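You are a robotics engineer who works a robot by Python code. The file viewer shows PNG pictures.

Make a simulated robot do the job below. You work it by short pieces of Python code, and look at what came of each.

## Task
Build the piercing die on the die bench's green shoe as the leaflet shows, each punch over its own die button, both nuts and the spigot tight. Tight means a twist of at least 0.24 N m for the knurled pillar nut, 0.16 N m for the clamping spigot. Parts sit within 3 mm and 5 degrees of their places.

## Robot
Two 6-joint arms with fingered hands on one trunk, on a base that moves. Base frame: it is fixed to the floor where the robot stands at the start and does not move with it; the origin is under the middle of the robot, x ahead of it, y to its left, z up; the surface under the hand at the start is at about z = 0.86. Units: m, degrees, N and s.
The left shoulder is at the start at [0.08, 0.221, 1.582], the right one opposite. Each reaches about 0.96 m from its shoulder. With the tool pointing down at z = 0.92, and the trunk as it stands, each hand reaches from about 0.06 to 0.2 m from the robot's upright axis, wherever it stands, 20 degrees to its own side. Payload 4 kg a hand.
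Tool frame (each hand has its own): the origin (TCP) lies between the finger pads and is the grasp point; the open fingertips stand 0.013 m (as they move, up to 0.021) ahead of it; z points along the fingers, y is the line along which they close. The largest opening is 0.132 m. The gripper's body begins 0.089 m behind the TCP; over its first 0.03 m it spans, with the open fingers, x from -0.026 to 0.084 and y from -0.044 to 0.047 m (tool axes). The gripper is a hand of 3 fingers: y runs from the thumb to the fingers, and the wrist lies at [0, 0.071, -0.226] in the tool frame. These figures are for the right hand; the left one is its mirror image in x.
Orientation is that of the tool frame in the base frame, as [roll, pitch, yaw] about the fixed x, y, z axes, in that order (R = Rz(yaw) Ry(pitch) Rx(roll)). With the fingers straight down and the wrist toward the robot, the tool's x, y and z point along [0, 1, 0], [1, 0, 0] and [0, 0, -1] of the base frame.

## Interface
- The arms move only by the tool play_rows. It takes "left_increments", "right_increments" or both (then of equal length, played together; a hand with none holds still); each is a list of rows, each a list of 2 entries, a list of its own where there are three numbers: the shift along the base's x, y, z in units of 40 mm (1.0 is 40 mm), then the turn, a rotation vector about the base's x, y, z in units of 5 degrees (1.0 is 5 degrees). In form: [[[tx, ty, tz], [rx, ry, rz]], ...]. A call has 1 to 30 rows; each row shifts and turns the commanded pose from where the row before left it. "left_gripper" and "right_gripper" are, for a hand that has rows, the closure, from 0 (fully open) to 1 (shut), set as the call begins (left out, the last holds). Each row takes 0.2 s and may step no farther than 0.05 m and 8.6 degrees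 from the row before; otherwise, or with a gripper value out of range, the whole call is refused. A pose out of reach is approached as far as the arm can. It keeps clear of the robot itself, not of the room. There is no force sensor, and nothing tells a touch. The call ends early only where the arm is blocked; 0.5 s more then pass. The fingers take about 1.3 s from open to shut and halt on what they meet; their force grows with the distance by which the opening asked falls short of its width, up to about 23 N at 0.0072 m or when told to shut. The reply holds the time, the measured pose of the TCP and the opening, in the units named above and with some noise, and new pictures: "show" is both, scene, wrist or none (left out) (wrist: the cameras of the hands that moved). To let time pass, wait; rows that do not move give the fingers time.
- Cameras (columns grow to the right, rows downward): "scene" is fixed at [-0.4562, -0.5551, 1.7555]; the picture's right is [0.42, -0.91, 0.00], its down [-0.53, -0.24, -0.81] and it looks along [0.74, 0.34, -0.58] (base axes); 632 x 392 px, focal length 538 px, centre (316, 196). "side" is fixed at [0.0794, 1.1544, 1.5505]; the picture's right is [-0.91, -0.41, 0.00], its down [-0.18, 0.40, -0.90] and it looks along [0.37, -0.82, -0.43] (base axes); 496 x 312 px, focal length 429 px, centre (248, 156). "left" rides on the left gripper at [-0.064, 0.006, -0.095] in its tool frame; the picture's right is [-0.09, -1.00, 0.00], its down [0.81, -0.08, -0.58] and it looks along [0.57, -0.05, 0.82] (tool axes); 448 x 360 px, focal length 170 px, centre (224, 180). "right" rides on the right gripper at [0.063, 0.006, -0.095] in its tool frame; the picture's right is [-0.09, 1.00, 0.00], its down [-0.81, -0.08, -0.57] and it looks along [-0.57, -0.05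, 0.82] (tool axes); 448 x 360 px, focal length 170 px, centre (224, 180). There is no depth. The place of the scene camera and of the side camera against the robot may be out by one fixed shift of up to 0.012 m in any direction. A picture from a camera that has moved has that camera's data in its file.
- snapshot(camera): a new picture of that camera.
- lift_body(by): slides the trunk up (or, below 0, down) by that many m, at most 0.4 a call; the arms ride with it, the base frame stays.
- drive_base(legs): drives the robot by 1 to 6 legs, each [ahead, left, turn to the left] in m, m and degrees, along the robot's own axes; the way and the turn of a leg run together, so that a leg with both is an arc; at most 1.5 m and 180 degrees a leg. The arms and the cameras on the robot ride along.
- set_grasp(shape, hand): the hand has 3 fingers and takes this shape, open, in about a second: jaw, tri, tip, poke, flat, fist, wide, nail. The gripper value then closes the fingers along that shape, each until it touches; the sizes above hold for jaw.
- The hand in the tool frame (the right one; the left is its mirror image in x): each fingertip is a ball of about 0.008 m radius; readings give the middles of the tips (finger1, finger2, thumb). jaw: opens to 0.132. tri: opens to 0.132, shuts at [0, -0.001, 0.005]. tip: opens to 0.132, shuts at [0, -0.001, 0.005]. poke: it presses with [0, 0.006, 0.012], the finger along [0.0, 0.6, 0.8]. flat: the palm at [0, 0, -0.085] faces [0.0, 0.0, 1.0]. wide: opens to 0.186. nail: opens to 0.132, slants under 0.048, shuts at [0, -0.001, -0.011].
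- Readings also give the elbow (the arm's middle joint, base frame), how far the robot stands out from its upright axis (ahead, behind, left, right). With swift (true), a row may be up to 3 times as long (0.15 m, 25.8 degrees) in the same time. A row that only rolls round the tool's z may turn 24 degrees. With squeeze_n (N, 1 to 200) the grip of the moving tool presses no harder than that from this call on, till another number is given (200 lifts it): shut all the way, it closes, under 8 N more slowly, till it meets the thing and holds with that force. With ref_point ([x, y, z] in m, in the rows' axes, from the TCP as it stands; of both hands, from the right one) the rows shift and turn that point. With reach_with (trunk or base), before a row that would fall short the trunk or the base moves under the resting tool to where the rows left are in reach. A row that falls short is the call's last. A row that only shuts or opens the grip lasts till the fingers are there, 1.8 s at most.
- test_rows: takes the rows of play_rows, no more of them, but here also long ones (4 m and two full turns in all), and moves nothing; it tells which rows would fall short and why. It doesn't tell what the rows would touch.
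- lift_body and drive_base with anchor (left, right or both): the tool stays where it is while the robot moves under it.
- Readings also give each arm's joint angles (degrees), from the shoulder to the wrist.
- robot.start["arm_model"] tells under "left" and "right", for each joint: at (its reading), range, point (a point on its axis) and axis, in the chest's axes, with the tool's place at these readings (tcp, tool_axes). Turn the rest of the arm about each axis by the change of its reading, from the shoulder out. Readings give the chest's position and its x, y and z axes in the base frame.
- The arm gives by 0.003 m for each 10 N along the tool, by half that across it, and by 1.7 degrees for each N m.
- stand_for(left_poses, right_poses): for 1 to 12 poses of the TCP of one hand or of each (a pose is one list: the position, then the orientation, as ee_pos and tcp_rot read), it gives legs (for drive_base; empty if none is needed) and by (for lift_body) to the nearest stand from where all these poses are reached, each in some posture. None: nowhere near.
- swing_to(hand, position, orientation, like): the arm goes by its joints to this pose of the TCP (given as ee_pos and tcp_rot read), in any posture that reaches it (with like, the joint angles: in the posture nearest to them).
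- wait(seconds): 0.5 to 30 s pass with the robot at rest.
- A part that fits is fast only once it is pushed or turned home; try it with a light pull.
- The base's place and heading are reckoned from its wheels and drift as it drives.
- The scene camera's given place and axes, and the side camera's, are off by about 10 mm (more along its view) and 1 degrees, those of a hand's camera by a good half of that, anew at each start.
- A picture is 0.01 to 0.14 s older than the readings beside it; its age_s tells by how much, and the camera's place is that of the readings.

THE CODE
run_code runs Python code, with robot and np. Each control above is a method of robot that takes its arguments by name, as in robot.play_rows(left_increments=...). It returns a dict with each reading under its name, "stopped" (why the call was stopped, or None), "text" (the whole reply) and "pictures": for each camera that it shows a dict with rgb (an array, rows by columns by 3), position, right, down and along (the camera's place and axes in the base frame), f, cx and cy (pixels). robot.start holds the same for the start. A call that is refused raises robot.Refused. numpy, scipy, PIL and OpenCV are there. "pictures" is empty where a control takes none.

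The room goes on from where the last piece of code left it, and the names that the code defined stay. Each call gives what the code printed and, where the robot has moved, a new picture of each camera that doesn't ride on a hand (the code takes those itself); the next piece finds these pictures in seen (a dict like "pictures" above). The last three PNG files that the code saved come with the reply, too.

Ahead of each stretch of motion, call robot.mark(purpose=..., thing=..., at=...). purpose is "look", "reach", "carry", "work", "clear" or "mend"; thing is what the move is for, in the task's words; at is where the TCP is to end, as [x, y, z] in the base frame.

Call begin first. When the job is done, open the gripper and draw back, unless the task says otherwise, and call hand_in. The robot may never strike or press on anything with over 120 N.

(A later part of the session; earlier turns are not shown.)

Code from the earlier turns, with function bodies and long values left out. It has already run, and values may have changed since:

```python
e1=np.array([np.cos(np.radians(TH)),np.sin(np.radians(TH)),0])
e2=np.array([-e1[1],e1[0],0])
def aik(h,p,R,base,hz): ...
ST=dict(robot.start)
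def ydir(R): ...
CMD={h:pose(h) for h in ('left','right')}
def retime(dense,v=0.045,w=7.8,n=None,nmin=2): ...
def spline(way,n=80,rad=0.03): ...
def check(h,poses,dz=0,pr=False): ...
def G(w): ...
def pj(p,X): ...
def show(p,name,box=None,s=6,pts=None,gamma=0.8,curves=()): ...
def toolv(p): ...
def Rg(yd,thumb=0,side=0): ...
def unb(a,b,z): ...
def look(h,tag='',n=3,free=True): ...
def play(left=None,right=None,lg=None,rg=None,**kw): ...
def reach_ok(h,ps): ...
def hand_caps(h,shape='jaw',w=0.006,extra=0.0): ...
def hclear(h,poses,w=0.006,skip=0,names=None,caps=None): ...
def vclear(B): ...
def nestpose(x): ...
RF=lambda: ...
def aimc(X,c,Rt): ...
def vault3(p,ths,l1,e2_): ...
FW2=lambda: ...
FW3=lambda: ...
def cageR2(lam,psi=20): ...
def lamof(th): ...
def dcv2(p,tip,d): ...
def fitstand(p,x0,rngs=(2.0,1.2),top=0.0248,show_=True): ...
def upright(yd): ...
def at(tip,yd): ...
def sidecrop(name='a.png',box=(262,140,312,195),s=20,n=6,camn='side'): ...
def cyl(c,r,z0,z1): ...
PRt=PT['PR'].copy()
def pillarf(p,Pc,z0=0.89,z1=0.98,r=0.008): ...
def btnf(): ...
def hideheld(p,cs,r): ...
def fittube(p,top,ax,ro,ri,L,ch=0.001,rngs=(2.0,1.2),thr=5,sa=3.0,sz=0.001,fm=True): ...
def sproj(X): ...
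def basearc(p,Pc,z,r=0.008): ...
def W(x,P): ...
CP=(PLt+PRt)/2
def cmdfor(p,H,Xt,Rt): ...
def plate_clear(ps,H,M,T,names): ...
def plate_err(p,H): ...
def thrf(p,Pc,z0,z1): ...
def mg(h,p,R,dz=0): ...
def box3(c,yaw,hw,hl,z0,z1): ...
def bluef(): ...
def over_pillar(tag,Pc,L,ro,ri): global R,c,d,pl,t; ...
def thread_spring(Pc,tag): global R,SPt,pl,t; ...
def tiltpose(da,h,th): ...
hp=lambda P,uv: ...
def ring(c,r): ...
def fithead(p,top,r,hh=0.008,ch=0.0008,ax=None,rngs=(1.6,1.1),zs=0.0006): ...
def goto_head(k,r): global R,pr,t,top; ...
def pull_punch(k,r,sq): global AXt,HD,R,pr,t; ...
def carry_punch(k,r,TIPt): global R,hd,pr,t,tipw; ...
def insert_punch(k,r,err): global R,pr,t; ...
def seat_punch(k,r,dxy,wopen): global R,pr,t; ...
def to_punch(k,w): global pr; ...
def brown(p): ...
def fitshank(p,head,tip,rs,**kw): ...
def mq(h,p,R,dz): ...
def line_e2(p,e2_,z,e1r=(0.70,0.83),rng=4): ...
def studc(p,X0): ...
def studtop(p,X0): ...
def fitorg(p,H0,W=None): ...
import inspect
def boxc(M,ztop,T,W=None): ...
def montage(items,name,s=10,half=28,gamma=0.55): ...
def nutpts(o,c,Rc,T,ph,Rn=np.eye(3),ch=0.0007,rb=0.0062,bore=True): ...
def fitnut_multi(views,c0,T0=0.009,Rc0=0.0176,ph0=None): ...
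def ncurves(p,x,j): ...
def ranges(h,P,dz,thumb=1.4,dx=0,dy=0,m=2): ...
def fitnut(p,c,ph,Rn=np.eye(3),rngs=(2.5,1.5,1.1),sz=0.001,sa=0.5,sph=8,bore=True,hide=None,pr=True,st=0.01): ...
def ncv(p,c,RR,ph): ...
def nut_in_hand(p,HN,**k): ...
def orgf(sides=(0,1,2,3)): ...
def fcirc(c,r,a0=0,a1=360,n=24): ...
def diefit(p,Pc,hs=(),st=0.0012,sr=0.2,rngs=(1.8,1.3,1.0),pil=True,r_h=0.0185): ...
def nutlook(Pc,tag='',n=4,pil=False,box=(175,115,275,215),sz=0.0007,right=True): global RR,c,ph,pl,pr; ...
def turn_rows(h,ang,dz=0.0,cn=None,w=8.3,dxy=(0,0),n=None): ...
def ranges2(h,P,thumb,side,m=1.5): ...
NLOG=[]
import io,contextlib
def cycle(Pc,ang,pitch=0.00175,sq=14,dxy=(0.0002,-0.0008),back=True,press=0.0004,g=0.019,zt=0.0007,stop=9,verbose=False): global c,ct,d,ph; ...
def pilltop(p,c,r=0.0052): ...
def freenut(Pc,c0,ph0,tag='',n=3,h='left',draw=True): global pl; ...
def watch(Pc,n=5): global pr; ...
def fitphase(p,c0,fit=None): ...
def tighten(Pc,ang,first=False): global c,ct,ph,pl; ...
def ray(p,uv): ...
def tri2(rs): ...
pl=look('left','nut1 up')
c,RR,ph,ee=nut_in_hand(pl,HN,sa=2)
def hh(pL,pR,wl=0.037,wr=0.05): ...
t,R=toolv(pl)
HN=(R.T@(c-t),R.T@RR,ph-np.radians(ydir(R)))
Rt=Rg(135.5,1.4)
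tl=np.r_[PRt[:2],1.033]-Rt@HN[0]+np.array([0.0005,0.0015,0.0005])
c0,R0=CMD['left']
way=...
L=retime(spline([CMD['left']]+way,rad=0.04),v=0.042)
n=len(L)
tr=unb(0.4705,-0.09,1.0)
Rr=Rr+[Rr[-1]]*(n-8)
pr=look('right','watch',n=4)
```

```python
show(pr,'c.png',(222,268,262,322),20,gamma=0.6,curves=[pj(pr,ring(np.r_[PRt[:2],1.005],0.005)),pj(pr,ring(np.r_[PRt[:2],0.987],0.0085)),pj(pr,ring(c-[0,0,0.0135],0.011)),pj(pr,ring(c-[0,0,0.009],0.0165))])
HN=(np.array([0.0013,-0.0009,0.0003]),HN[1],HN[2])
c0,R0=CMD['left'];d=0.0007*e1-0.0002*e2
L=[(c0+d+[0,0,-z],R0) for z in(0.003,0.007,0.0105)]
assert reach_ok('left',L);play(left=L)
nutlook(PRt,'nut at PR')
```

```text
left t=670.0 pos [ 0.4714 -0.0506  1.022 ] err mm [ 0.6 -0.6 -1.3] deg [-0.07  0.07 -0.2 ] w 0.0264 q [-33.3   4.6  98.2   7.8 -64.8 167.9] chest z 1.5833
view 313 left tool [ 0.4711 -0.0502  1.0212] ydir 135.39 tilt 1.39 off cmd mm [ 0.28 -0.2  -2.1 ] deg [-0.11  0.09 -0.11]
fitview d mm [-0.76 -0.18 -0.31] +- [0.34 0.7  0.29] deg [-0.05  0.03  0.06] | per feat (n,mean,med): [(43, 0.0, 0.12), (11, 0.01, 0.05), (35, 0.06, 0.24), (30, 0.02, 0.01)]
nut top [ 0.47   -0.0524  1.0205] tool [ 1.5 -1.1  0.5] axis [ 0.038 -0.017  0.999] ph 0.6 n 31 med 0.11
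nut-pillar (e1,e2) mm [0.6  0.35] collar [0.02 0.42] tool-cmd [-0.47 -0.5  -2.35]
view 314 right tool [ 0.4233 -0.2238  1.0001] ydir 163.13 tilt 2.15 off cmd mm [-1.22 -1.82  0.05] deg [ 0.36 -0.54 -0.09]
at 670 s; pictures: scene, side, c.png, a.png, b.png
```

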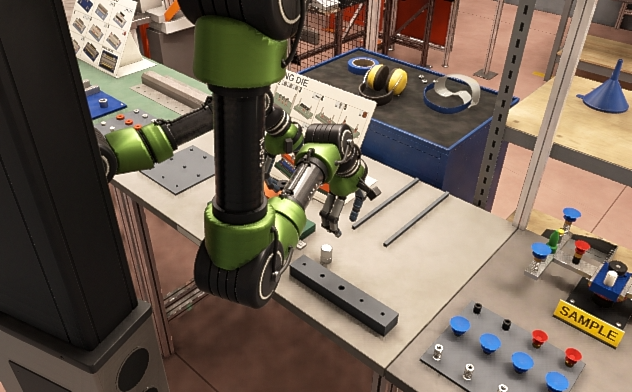

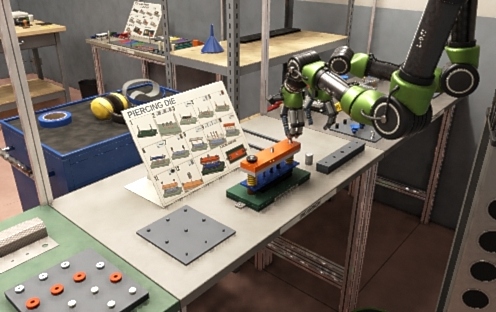

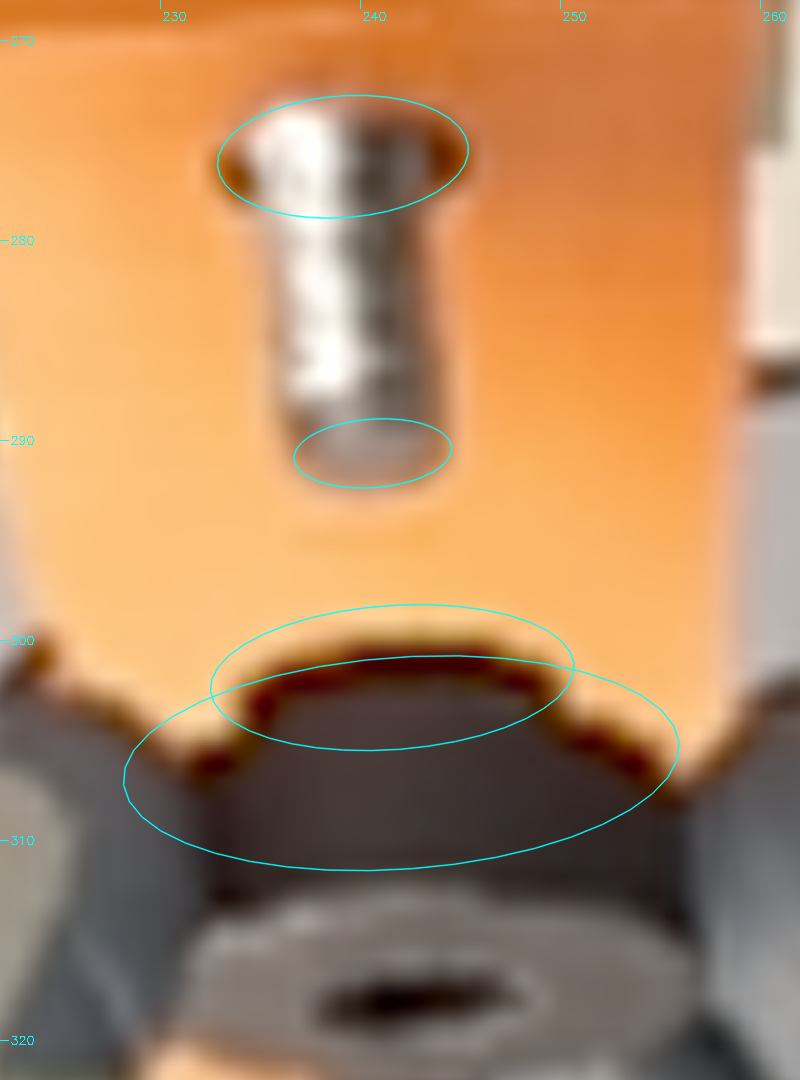

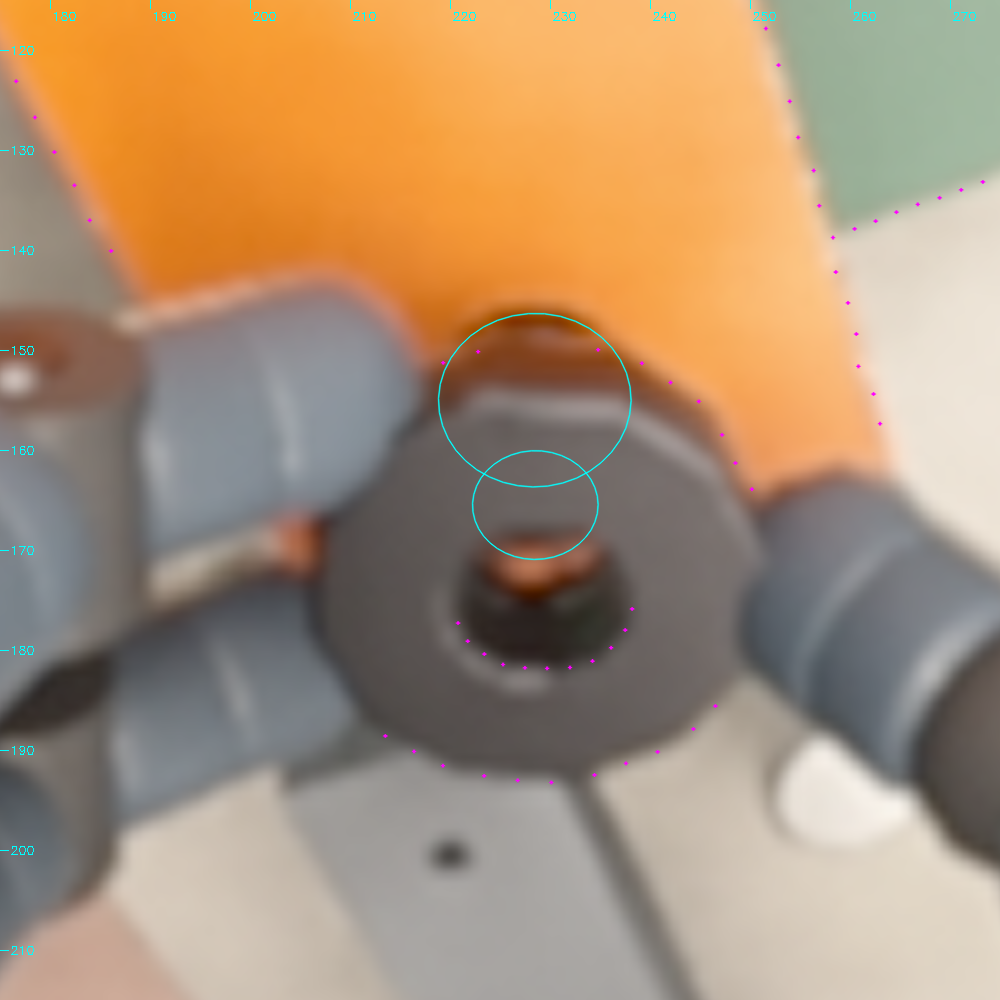

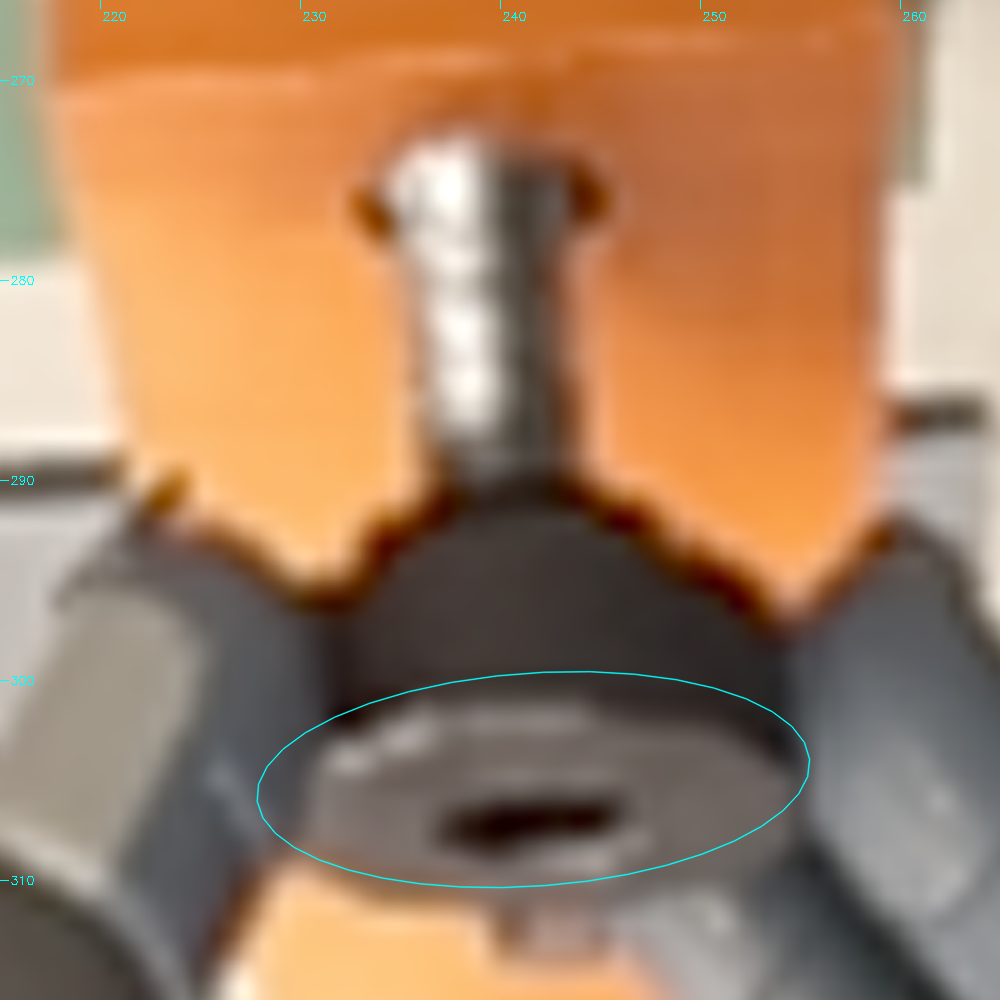

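```python
c0,R0=CMD['left'];d=-0.0002*e2
play(left=[(c0+d+[0,0,-z],R0) for z in(0.002,0.0045,0.006)]);nutlook(PRt,'nut on PR',right=False)
if c[2]<1.0156:
    c0,R0=CMD['left'];dz=c[2]-1.008+0.0014
    play(left=[(c0+[0,0,-dz*s],R0) for s in(0.3,0.65,0.88,1)]);nutlook(PRt,'nut on PR')
    print(pilltop(pl,c))
```

```text
left t=670.9 pos [ 0.4706 -0.0515  1.0158] err mm [-0.2 -1.3 -1.5] deg [-0.07  0.07 -0.2 ] w 0.0264 q [-33.4   4.4  97.4   7.8 -63.9 167.8] chest z 1.5833
view 315 left tool [ 0.47   -0.0513  1.0155] ydir 135.38 tilt 1.41 off cmd mm [-0.76 -1.16 -1.75] deg [-0.1   0.1  -0.12]
fitview d mm [0.01 0.17 0.2 ] +- [0.32 0.69 0.27] deg [0.03 0.01 0.07] | per feat (n,mean,med): [(42, 0.0, 0.13), (11, -0.0, 0.1), (34, 0.0, 0.25), (29, -0.0, 0.02)]
nut top [ 0.4698 -0.0529  1.0153] tool [ 1.4 -1.1  0.4] axis [ 0.043 -0.006  0.999] ph 1.3 n 30 med 0.11
nut-pillar (e1,e2) mm [ 0.52 -0.25] collar [-0.08 -0.34] tool-cmd [-0.71 -1.   -1.57]
left t=671.9 pos [ 0.4703 -0.0512  1.0088] err mm [-0.5 -1.   0.2] deg [-0.14 -0.   -0.2 ] w 0.026 q [-33.3   4.4  96.1   8.1 -62.6 167.5] chest z 1.5822
view 316 left tool [ 0.4701 -0.0513  1.0085] ydir 135.39 tilt 1.28 off cmd mm [-0.66 -1.07 -0.11] deg [-0.16 -0.01 -0.11]
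fitview d mm [ 0.22 -0.22 -0.25] +- [0.3  0.68 0.24] deg [0.03 0.09 0.04] | per feat (n,mean,med): [(41, -0.04, 0.12), (11, 0.0, 0.12), (34, -0.01, 0.14), (27, 0.01, 0.0)]
nut top [ 0.4694 -0.0536  1.008 ] tool [ 2.1 -0.9  0.3] axis [ 0.015 -0.007  1.   ] ph 1.3 n 27 med 0.13
nut-pillar (e1,e2) mm [ 0.33 -0.97] collar [ 0.1  -0.95] tool-cmd [-0.55 -1.26 -0.32]
view 317 right tool [ 0.4228 -0.2243  1.0001] ydir 163.13 tilt 2.15 off cmd mm [-1.67 -2.27  0.05] deg [ 0.38 -0.54 -0.09]
0.00308719432869875
at 672 s; pictures: scene, side, a.png, b.png
```

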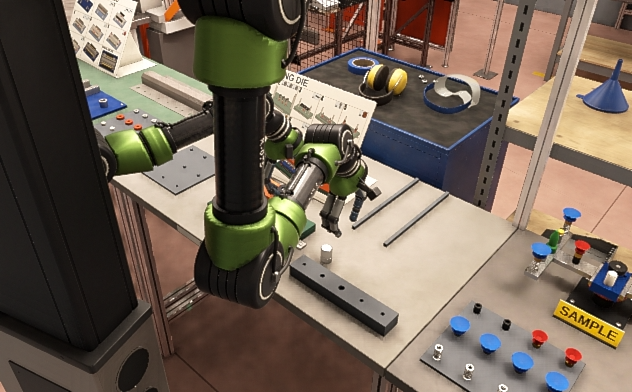

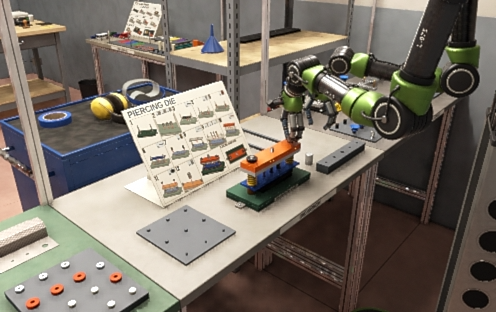

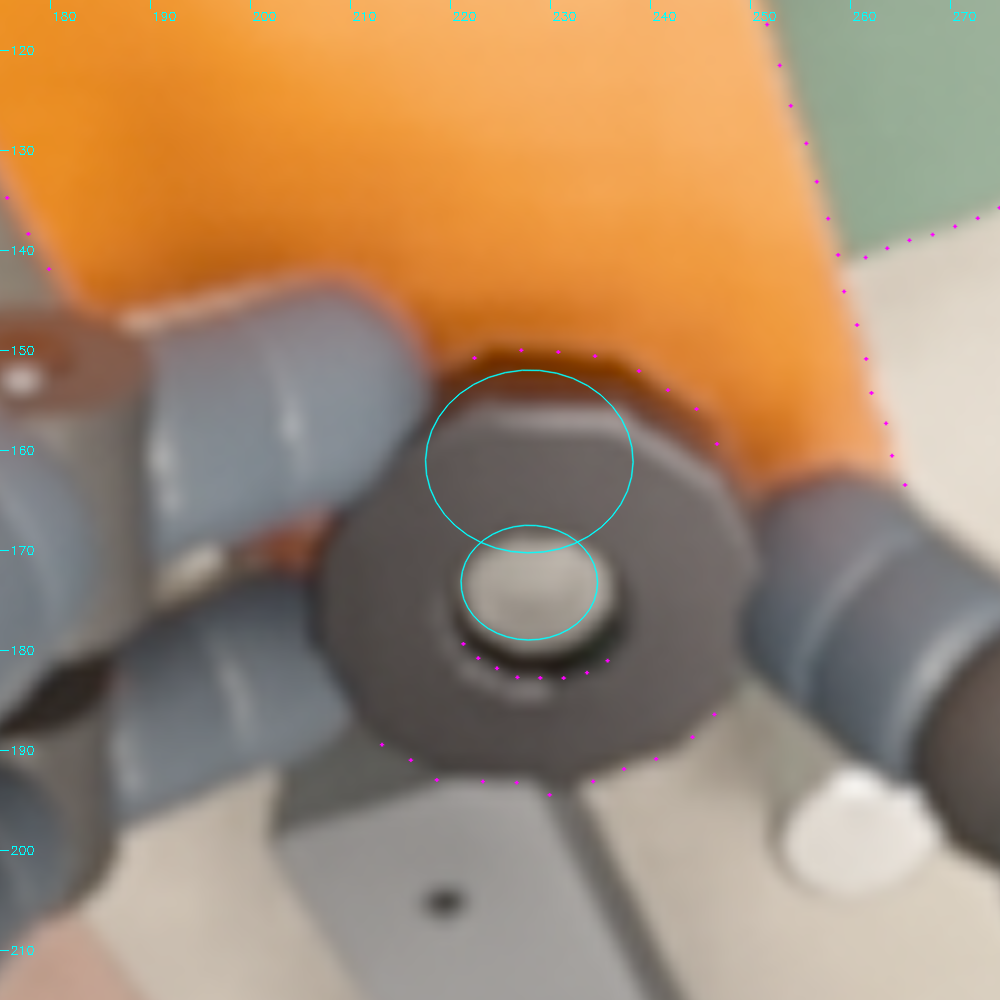

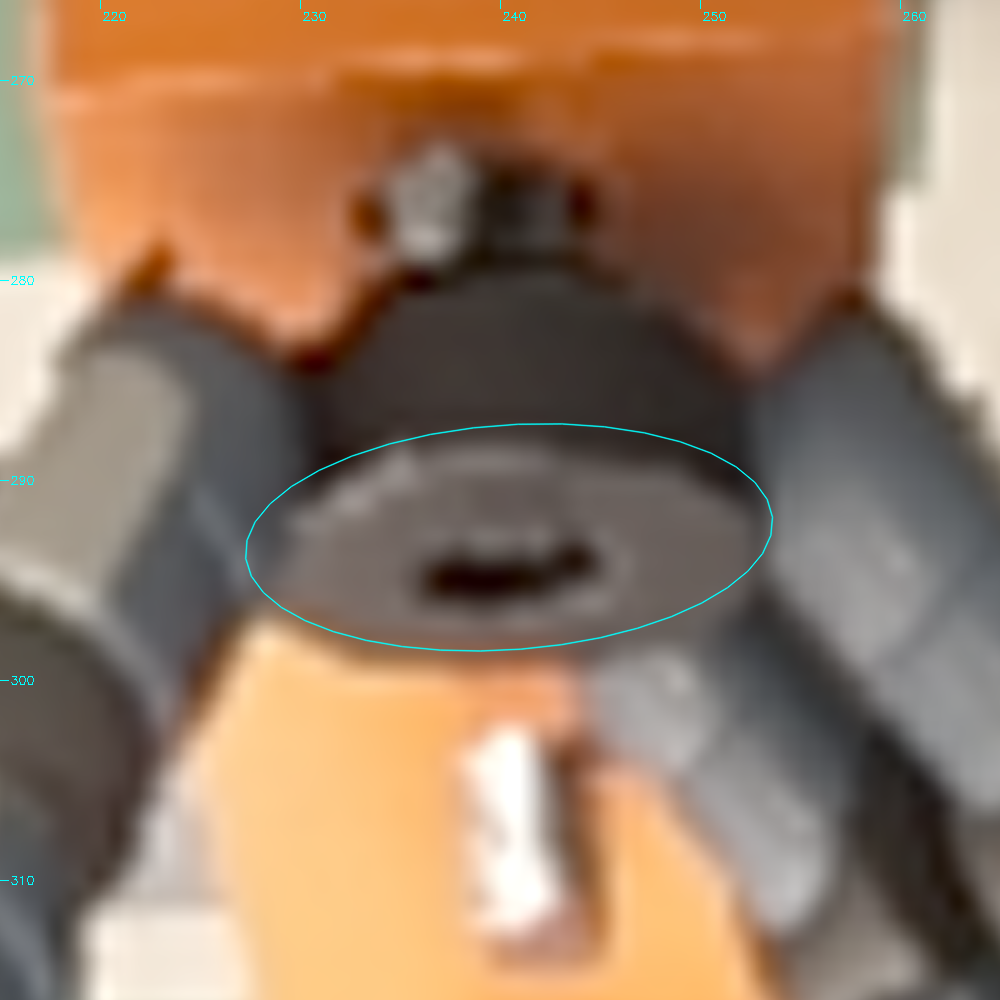

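```python
L=turn_rows('left',-104,-0.0005);print(len(L),check('left',L),reach_ok('left',L),hclear('left',L,w=0.028,names=['orange','stud','leaf']))
robot.mark(purpose='work',thing='second knurled pillar nut',at=[float(x) for x in L[-1][0]])
ph_0=ph;yd_0=ydir(toolv(pl)[1])
play(left=L)
c,ph,ct,d=freenut(PRt,np.r_[PRt[:2],1.0075],ph-np.radians(103),'stroke1')
print('slip',np.degrees(ph-ph_0)-(ydir(toolv(pl)[1])-yd_0))
import shutil;shutil.copy('a.png','b.png')
if d<0.0029:
    HN=(np.array([0.0016,0.0009,0.0003]),HN[1],HN[2])
    L=[CMD['left']]+turn_rows('left',105,0.0012,w=15,dxy=(CMD['left'][1]@[0,0,0])[:2]+(Rg(136,0)@[0.0003,-0.0014,0])[:2]);print(check('left',L),reach_ok('left',L))
    play(left=L,lg=G(0.037),swift=True)
    ph1=ph;c,ph,ct,d=freenut(PRt,np.r_[PRt[:2],c[2]],ph,'back');print('moved',np.degrees(ph-ph1))
```

```text
15 2.413421022472292 True {'orange': (np.float64(7.4), 36)}
left t=675.4 pos [ 0.4708 -0.0549  1.0079] err mm [-1.1 -2.5 -0.2] deg [0.15 0.33 0.1 ] w 0.0258 q [ -28.4   19.7   75.6   35.9 -112.7   69.1] chest z 1.5822
view 318 left tool [ 0.4712 -0.0543  1.0077] ydir 31.66 tilt 1.23 off cmd mm [-0.76 -1.96 -0.45] deg [0.12 0.31 0.17]
fitview d mm [ 0.04 -0.19 -0.27] +- [0.49 0.35 0.29] deg [0.32 0.05 0.02] | per feat (n,mean,med): [(78, 0.01, 0.0), (7, -0.13, 0.11), (37, -0.33, 0.27), (8, -0.32, 0.37), (1, -0.5, 0.5), (18, 0.01, 0.01)]
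nut top [ 0.4684 -0.0522  1.0066] tool [ 3.  -1.4  1.1] axis [0. 0. 1.] ph 20.1 n 26 med 0.11
pillar end under nut top 2.80 mm tool-cmd [-0.82 -1.64 -0.39] nut-pillar [-0.99  0.36]
slip 2.6100690612900337
2.4030409077066253 True
left t=678.6 pos [ 0.4739 -0.0514  1.009 ] err mm [-0.5 -0.2 -0.3] deg [-0.14  0.14 -0.2 ] w 0.0367 q [-33.2   4.8  95.8   7.6 -62.5 168.3] chest z 1.5823
view 319 left tool [ 0.4741 -0.0511  1.0083] ydir 136.28 tilt 1.41 off cmd mm [-0.31  0.07 -1.01] deg [-0.16  0.14 -0.21]
fitview d mm [-1.28  0.11 -0.42] +- [0.3  0.68 0.23] deg [-0.13 -0.25 -0.02] | per feat (n,mean,med): [(42, 0.11, 0.12), (12, 0.0, 0.12), (27, 0.15, 0.13), (27, 0.03, 0.01)]
nut top [ 0.4687 -0.0535  1.0067] tool [4.8 1.6 1.2] axis [-0.  0.  1.] ph 20.1 n 43 med 0.10
pillar end under nut top 2.69 mm tool-cmd [-1.19 -0.01 -1.5 ] nut-pillar [-0.66 -0.99]
moved -0.07865208395951478
at 679 s; pictures: scene, side, b.png, a.png
```

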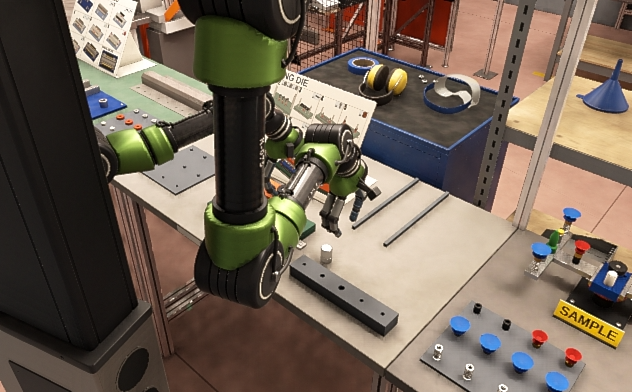

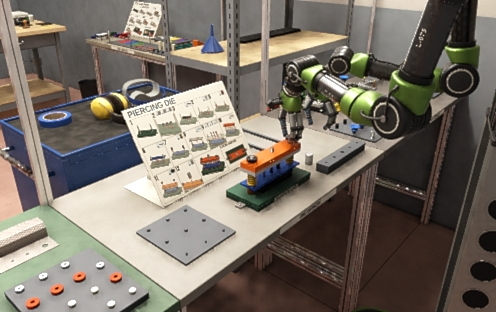

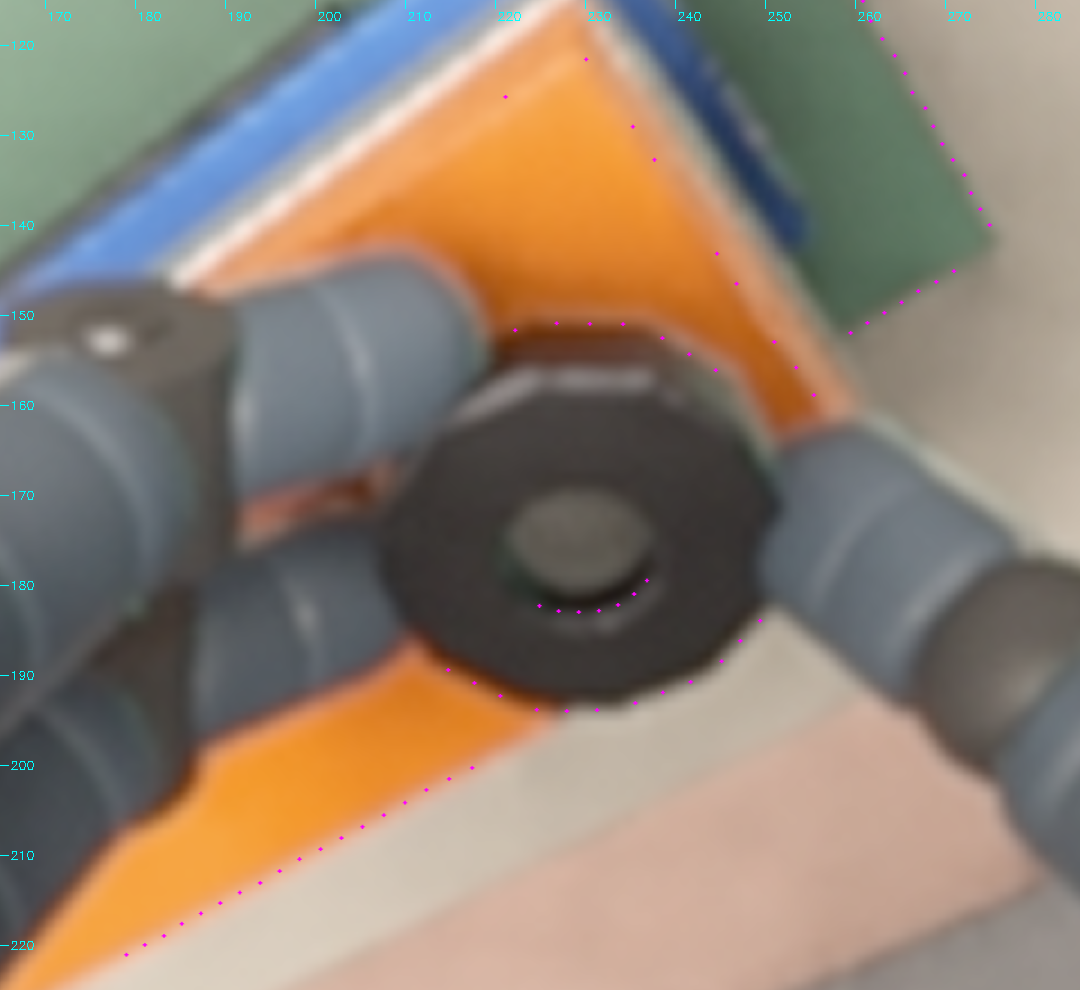

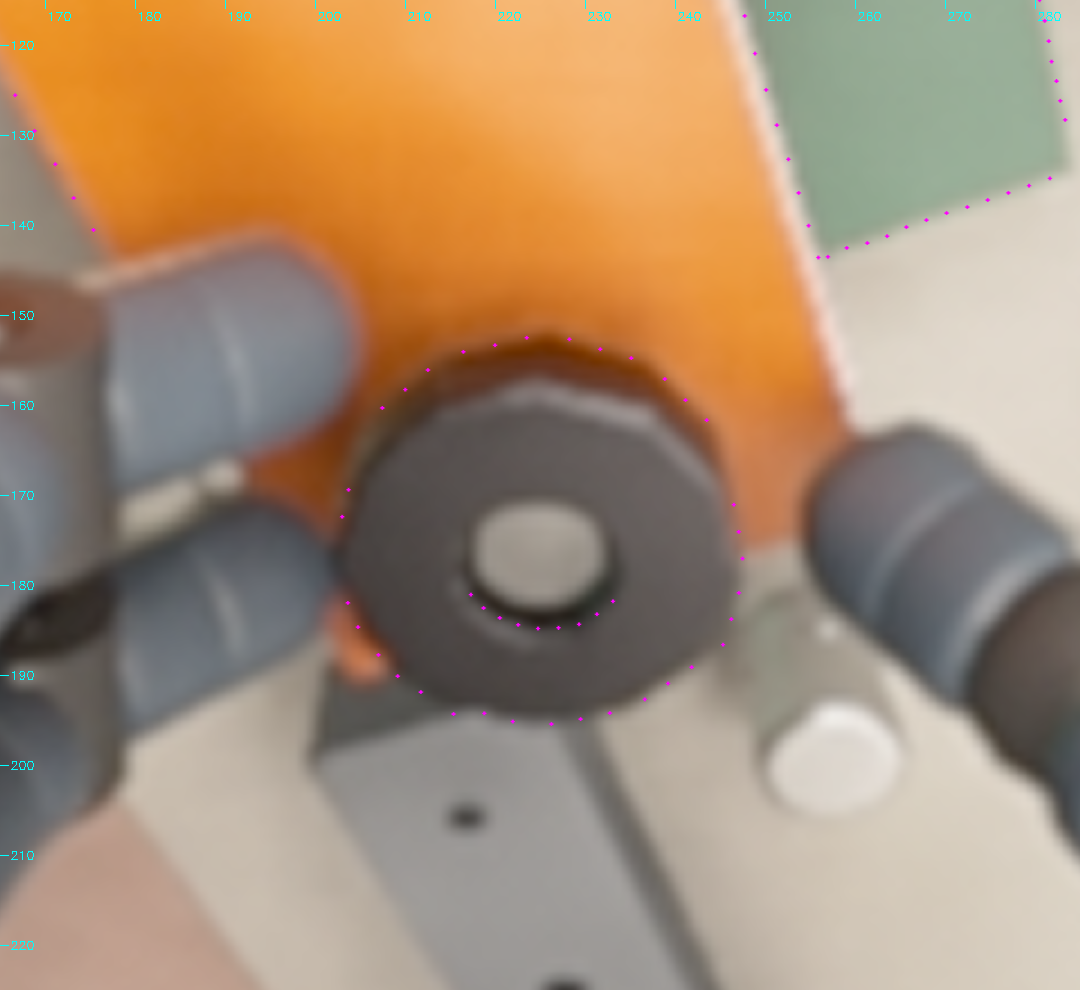

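```python
def cycle(Pc,ang,pitch=0.00175,sq=14,dxy=(0.0,0.0),back=True,press=0.0003,g=0.019,zt=0.0006,stop=9,verbose=False,lagmax=0.45):
    global c,ph,ct,d,ZN
    h='left';t,R=toolv(pl);ydA=ydir(R);adv=pitch*ang/360;buf=io.StringIO()
    err=R@(ct-[0.0016,0.0009,zt]);pre=[CMD[h]]
    if np.linalg.norm(err[:2])>0.0015:
        q=(CMD[h][0]+np.r_[err[:2]*0.85,0],CMD[h][1]);pre=[q,q];err[:2]=0
    corr=np.clip(err*0.5,-0.0008,0.0008)
    with contextlib.redirect_stdout(buf):
        old=CMD[h];CMD[h]=pre[-1];L=pre+turn_rows(h,-ang,-adv-press,dxy=dxy);CMD[h]=old
        assert check(h,L)>1
        play(left=L,lg=G(g),squeeze_n=sq);ZN-=adv
        c1,ph1,ct1,d1=freenut(Pc,np.r_[Pc[:2],ZN],ph-np.radians(ang-1),'stroke end',n=2)
        t1,R1=toolv(pl);slip=np.degrees(ph1-ph)-(ydir(R1)-ydA);lag=ydir(R1)-ydir(CMD[h][1])
        c,ph,ct,d=c1,ph1,ct1,d1;msg='end: top %.4f depth %.2f slip %.1f yawlag %.2f ct %s off %s'%(c1[2],d1*1e3,slip,lag,np.round(ct1*1e3,1),np.round((t1-CMD[h][0])*1e3,1))
        seated=abs(slip)>stop or lag>lagmax
        if back and not seated:
            L=[CMD[h]]+turn_rows(h,ang,press+corr[2],w=15,dxy=corr[:2]-np.array(dxy))
            play(left=L,lg=G(0.037),swift=True)
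            c,ph,ct,d=freenut(Pc,np.r_[Pc[:2],ZN],ph1,'back');ZN=0.5*ZN+0.5*(1.0049+d)
            msg+=' | back: top %.4f depth %.2f moved %.1f ct %s off %s'%(c[2],d*1e3,np.degrees(ph-ph1),np.round(ct*1e3,1),np.round((toolv(pl)[0]-CMD[h][0])*1e3,1))
    print(msg)
    if verbose:print(buf.getvalue())
    NLOG.append((c[2],d,slip));return seated
ZN=1.0076;ct=np.array([0.0043,0.0016,0.0005])
for k in range(3):
    if cycle(PRt,105):break
```

```text
end: top 1.0065 depth 2.30 slip 4.5 yawlag 0.07 ct [3.3 0.6 1.1] off [-0.9 -0.8 -0.9] | back: top 1.0064 depth 2.15 moved -0.6 ct [ 3.1  1.8 -0.3] off [-0.3 -0.2 -2.9]
end: top 1.0060 depth 1.97 slip 5.6 yawlag 0.29 ct [2.1 0.7 0.1] off [-0.4  0.7 -2. ] | back: top 1.0067 depth 1.74 moved 0.8 ct [1.3 0.5 0.3] off [-0.3  0.1 -1.8]
end: top 1.0055 depth 1.44 slip -1.5 yawlag 0.04 ct [2.3 0.8 0.5] off [-0.   0.2 -2. ] | back: top 1.0061 depth 1.24 moved -0.6 ct [1.9 1.3 0. ] off [ 0.4  0.1 -2.3]
at 700 s; pictures: scene, side, a.png
```

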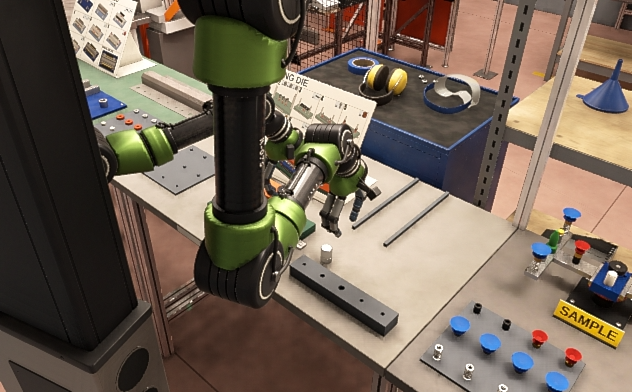

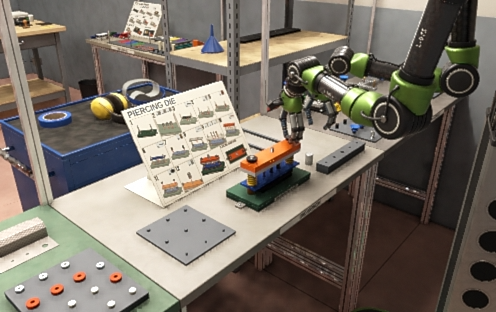

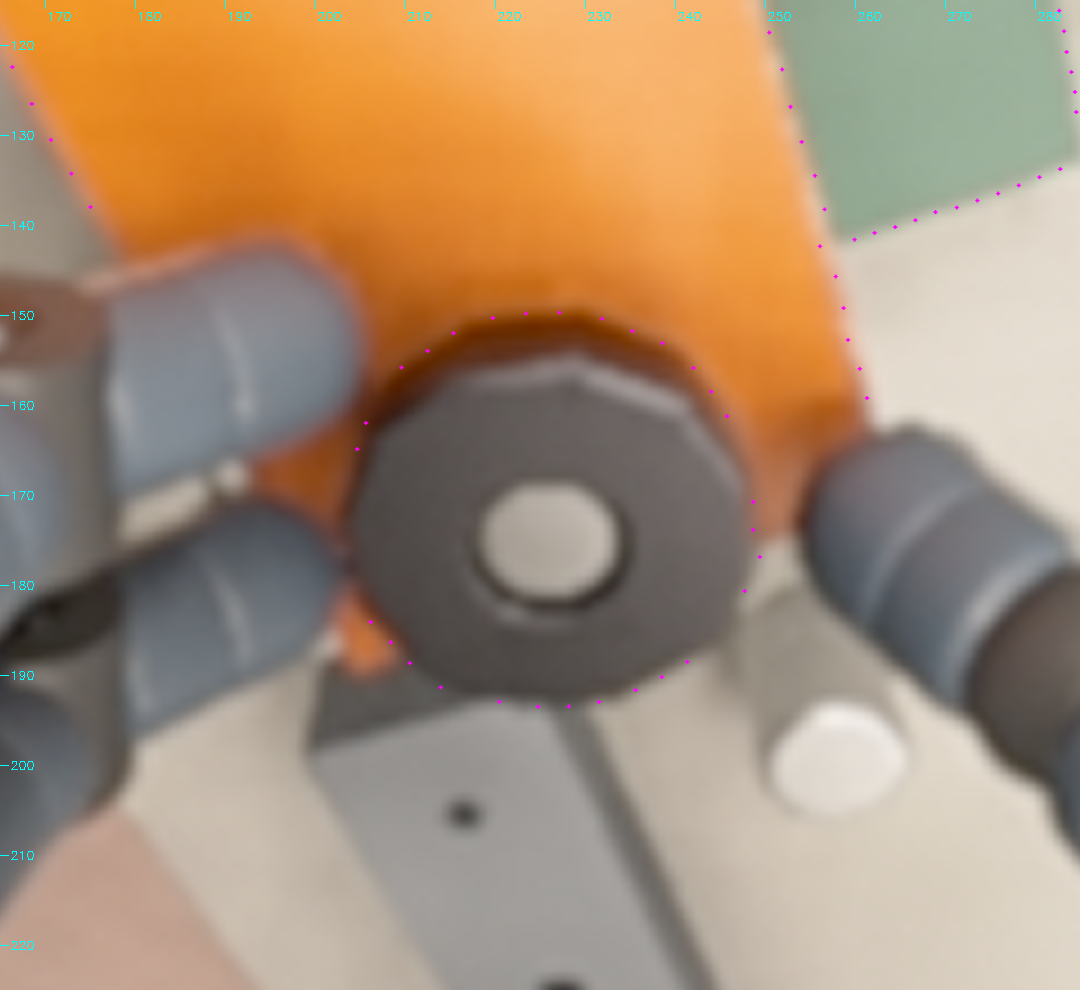

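```python
for k in range(7):
    if cycle(PRt,105,zt=0.0008):break
watch(PRt)
```

```text
end: top 1.0049 depth 1.03 slip 4.0 yawlag 0.35 ct [ 3.1  0.9 -0.1] off [-0.1 -0.3 -2.8] | back: top 1.0058 depth 1.11 moved 0.0 ct [ 1.3  0.8 -0. ] off [-0.1 -0.2 -2.6]
end: top 1.0044 depth 0.45 slip 0.9 yawlag 0.37 ct [1.9 0.9 0.4] off [-0.6  0.7 -2.8] | back: top 1.0053 depth 0.73 moved -0.2 ct [1.8 1.1 0.4] off [ 0.4  0.  -2.5]
end: top 1.0043 depth 0.25 slip 2.3 yawlag 0.06 ct [2.4 1.2 0.3] off [-0.6 -0.  -2.9] | back: top 1.0050 depth 0.22 moved -1.2 ct [1.1 0.5 0.4] off [-0.4 -0.  -2.5]
end: top 1.0039 depth -0.23 slip 1.1 yawlag 0.17 ct [2.5 0.6 0.2] off [ 0.2  0.3 -3.1] | back: top 1.0044 depth -0.12 moved 0.6 ct [1.7 1.1 0.2] off [ 0.2  0.  -3.1]
end: top 1.0033 depth -0.92 slip 2.5 yawlag 0.24 ct [2.3 0.9 0. ] off [-0.4  0.1 -3.5] | back: top 1.0040 depth -0.65 moved -0.4 ct [1.5 1.1 0.5] off [ 0.2 -0.1 -2.9]
end: top 1.0025 depth -1.76 slip 5.0 yawlag 0.33 ct [2.  1.  0.1] off [-0.8  0.3 -3.9] | back: top 1.0036 depth -1.45 moved -0.4 ct [ 1.4  1.7 -0.4] off [ 0.4 -0.6 -3.9]
end: top 1.0029 depth -2.55 slip -0.5 yawlag 0.34 ct [ 2.4  0.8 -1. ] off [-0.4 -0.6 -4.4] | back: top 1.0028 depth -2.30 moved -0.7 ct [1.5 0.7 0.6] off [-0.1 -0.4 -3.8]
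view 340 right tool [ 0.4233 -0.2239  1.0001] ydir 163.13 tilt 2.15 off cmd mm [-1.17 -1.87  0.05] deg [ 0.37 -0.54 -0.09]
at 753 s; pictures: scene, side, a.png, b.png
```

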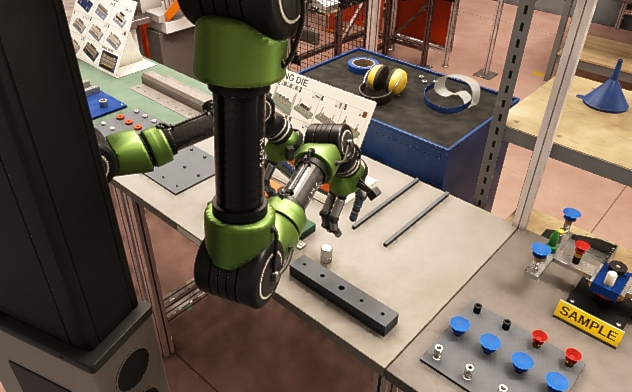

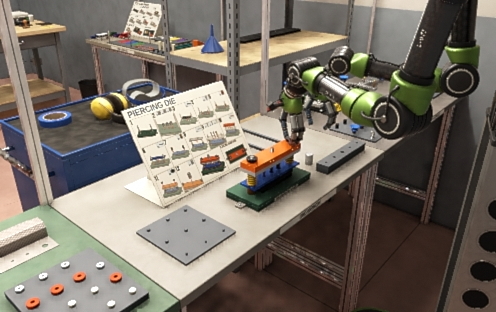

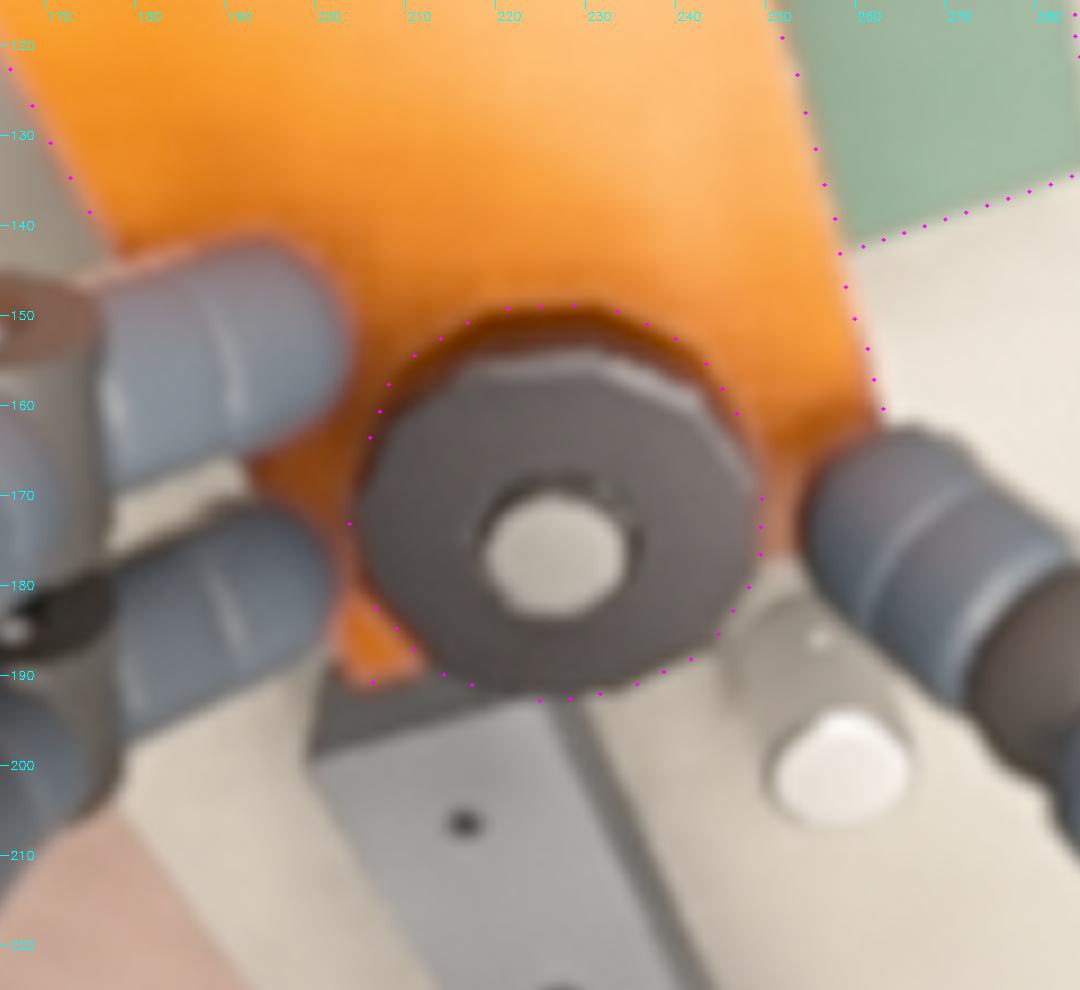

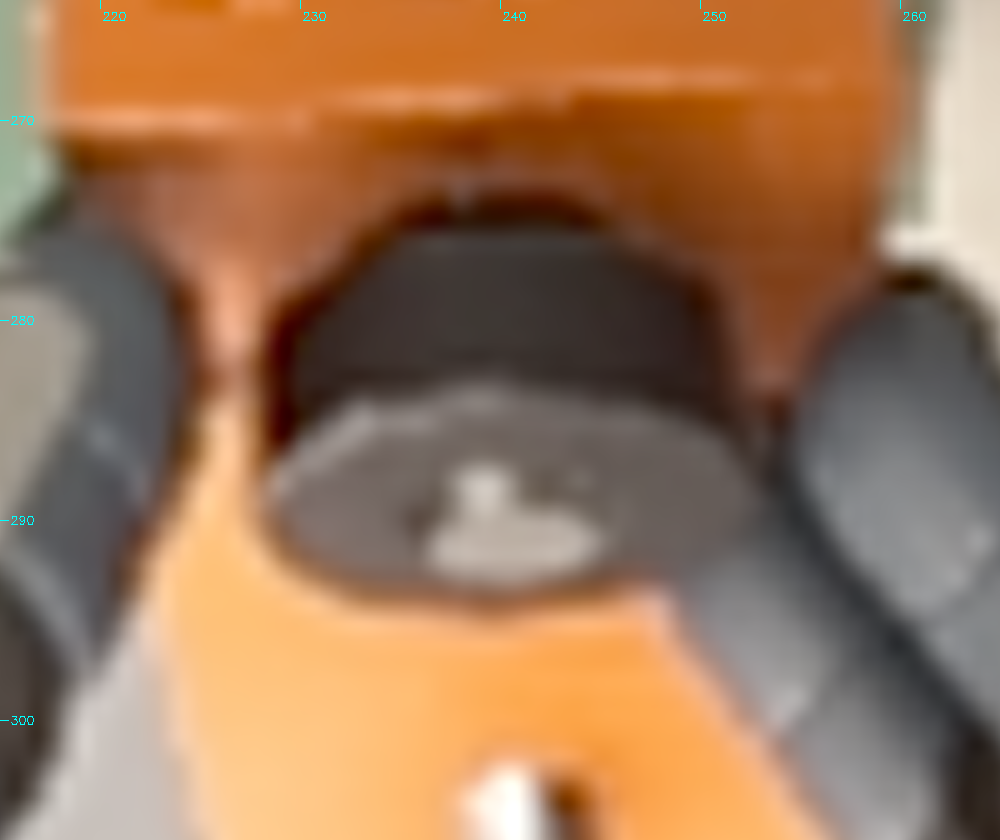

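```python
for k in range(3):
    if cycle(PRt,105,zt=0.0011,lagmax=0.6):break
watch(PRt)
```

```text
end: top 1.0014 depth -2.95 slip 9.7 yawlag 0.09 ct [3.6 0.8 0.7] off [ 0.4 -1.3 -4.3]
view 342 right tool [ 0.4232 -0.2243  1.    ] ydir 163.13 tilt 2.16 off cmd mm [-1.27 -2.27 -0.05] deg [ 0.38 -0.54 -0.09]
at 757 s; pictures: scene, side, a.png, b.png
```

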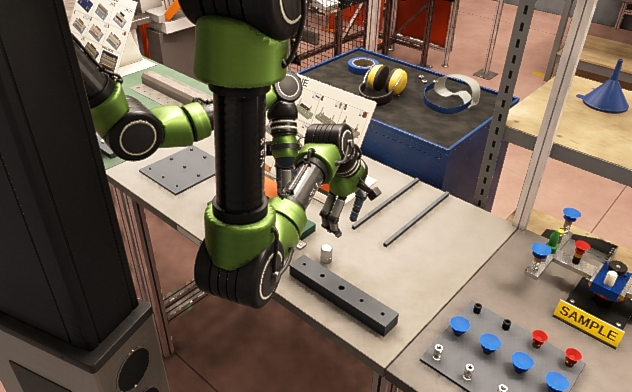

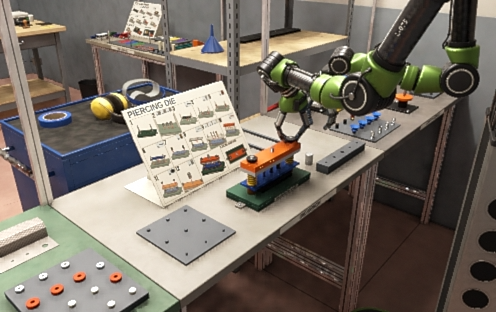

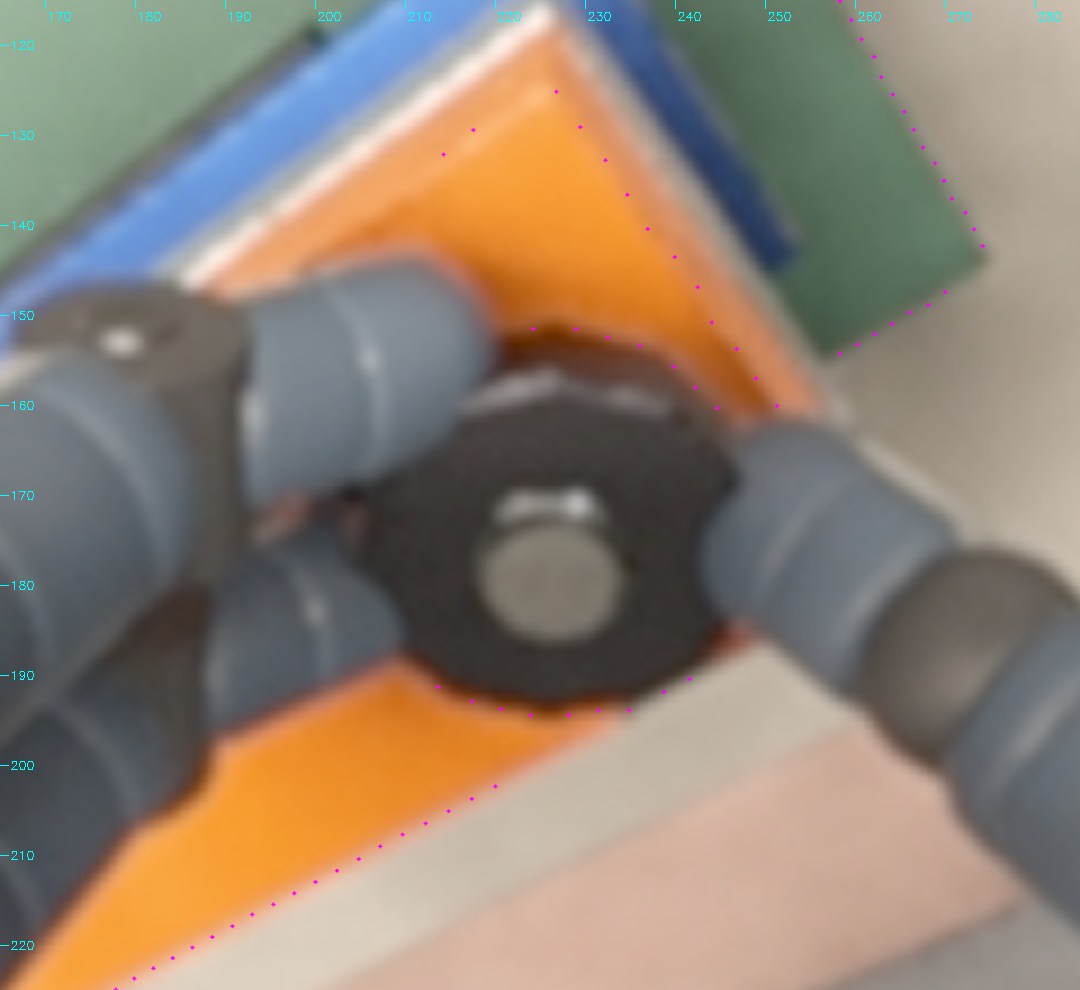

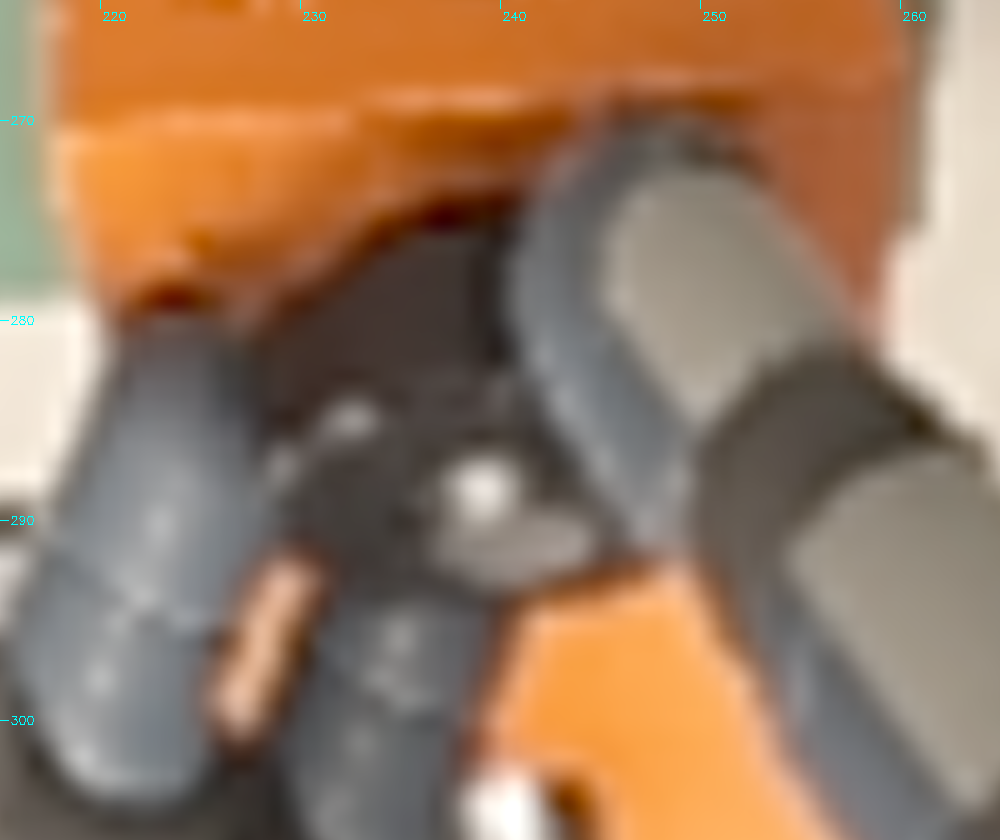

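```python
def backstroke(Pc,ang,dz=0.0003,dxy=(0,0)):
    global c,ph,ct,d,ZN
    buf=io.StringIO();ph1=ph
    with contextlib.redirect_stdout(buf):
        L=[CMD['left']]+turn_rows('left',ang,dz,w=15,dxy=dxy)
        play(left=L,lg=G(0.037),swift=True)
        c,ph,ct,d=freenut(Pc,np.r_[Pc[:2],ZN],ph1,'back');ZN=0.5*ZN+0.5*(1.0049+d)
    print('back: top %.4f depth %.2f moved %.1f ct %s off %s'%(c[2],d*1e3,np.degrees(ph-ph1),np.round(ct*1e3,1),np.round((toolv(pl)[0]-CMD['left'][0])*1e3,1)))
backstroke(PRt,105,0.0006)
for k in range(2):
    if cycle(PRt,105,zt=0.0011,lagmax=0.6,stop=12):break
watch(PRt)
```

```text
back: top 1.0024 depth -2.59 moved -3.1 ct [1.4 1.  0.6] off [ 0.1 -0.6 -3.9]
end: top 1.0010 depth -3.06 slip 6.8 yawlag 0.20 ct [2.6 0.2 0.6] off [ 0.3 -0.2 -4.5] | back: top 1.0018 depth -3.08 moved 0.7 ct [1.8 0.9 0.5] off [ 0.4 -0.5 -4.4]
end: top 1.0013 depth -3.59 slip 13.5 yawlag 0.34 ct [ 1.9 -0.1  0.3] off [ 0.8  0.1 -4.2]
view 347 right tool [ 0.423  -0.2236  1.0003] ydir 163.13 tilt 2.14 off cmd mm [-1.47 -1.62  0.25] deg [ 0.36 -0.54 -0.09]
at 773 s; pictures: scene, side, a.png, b.png
```

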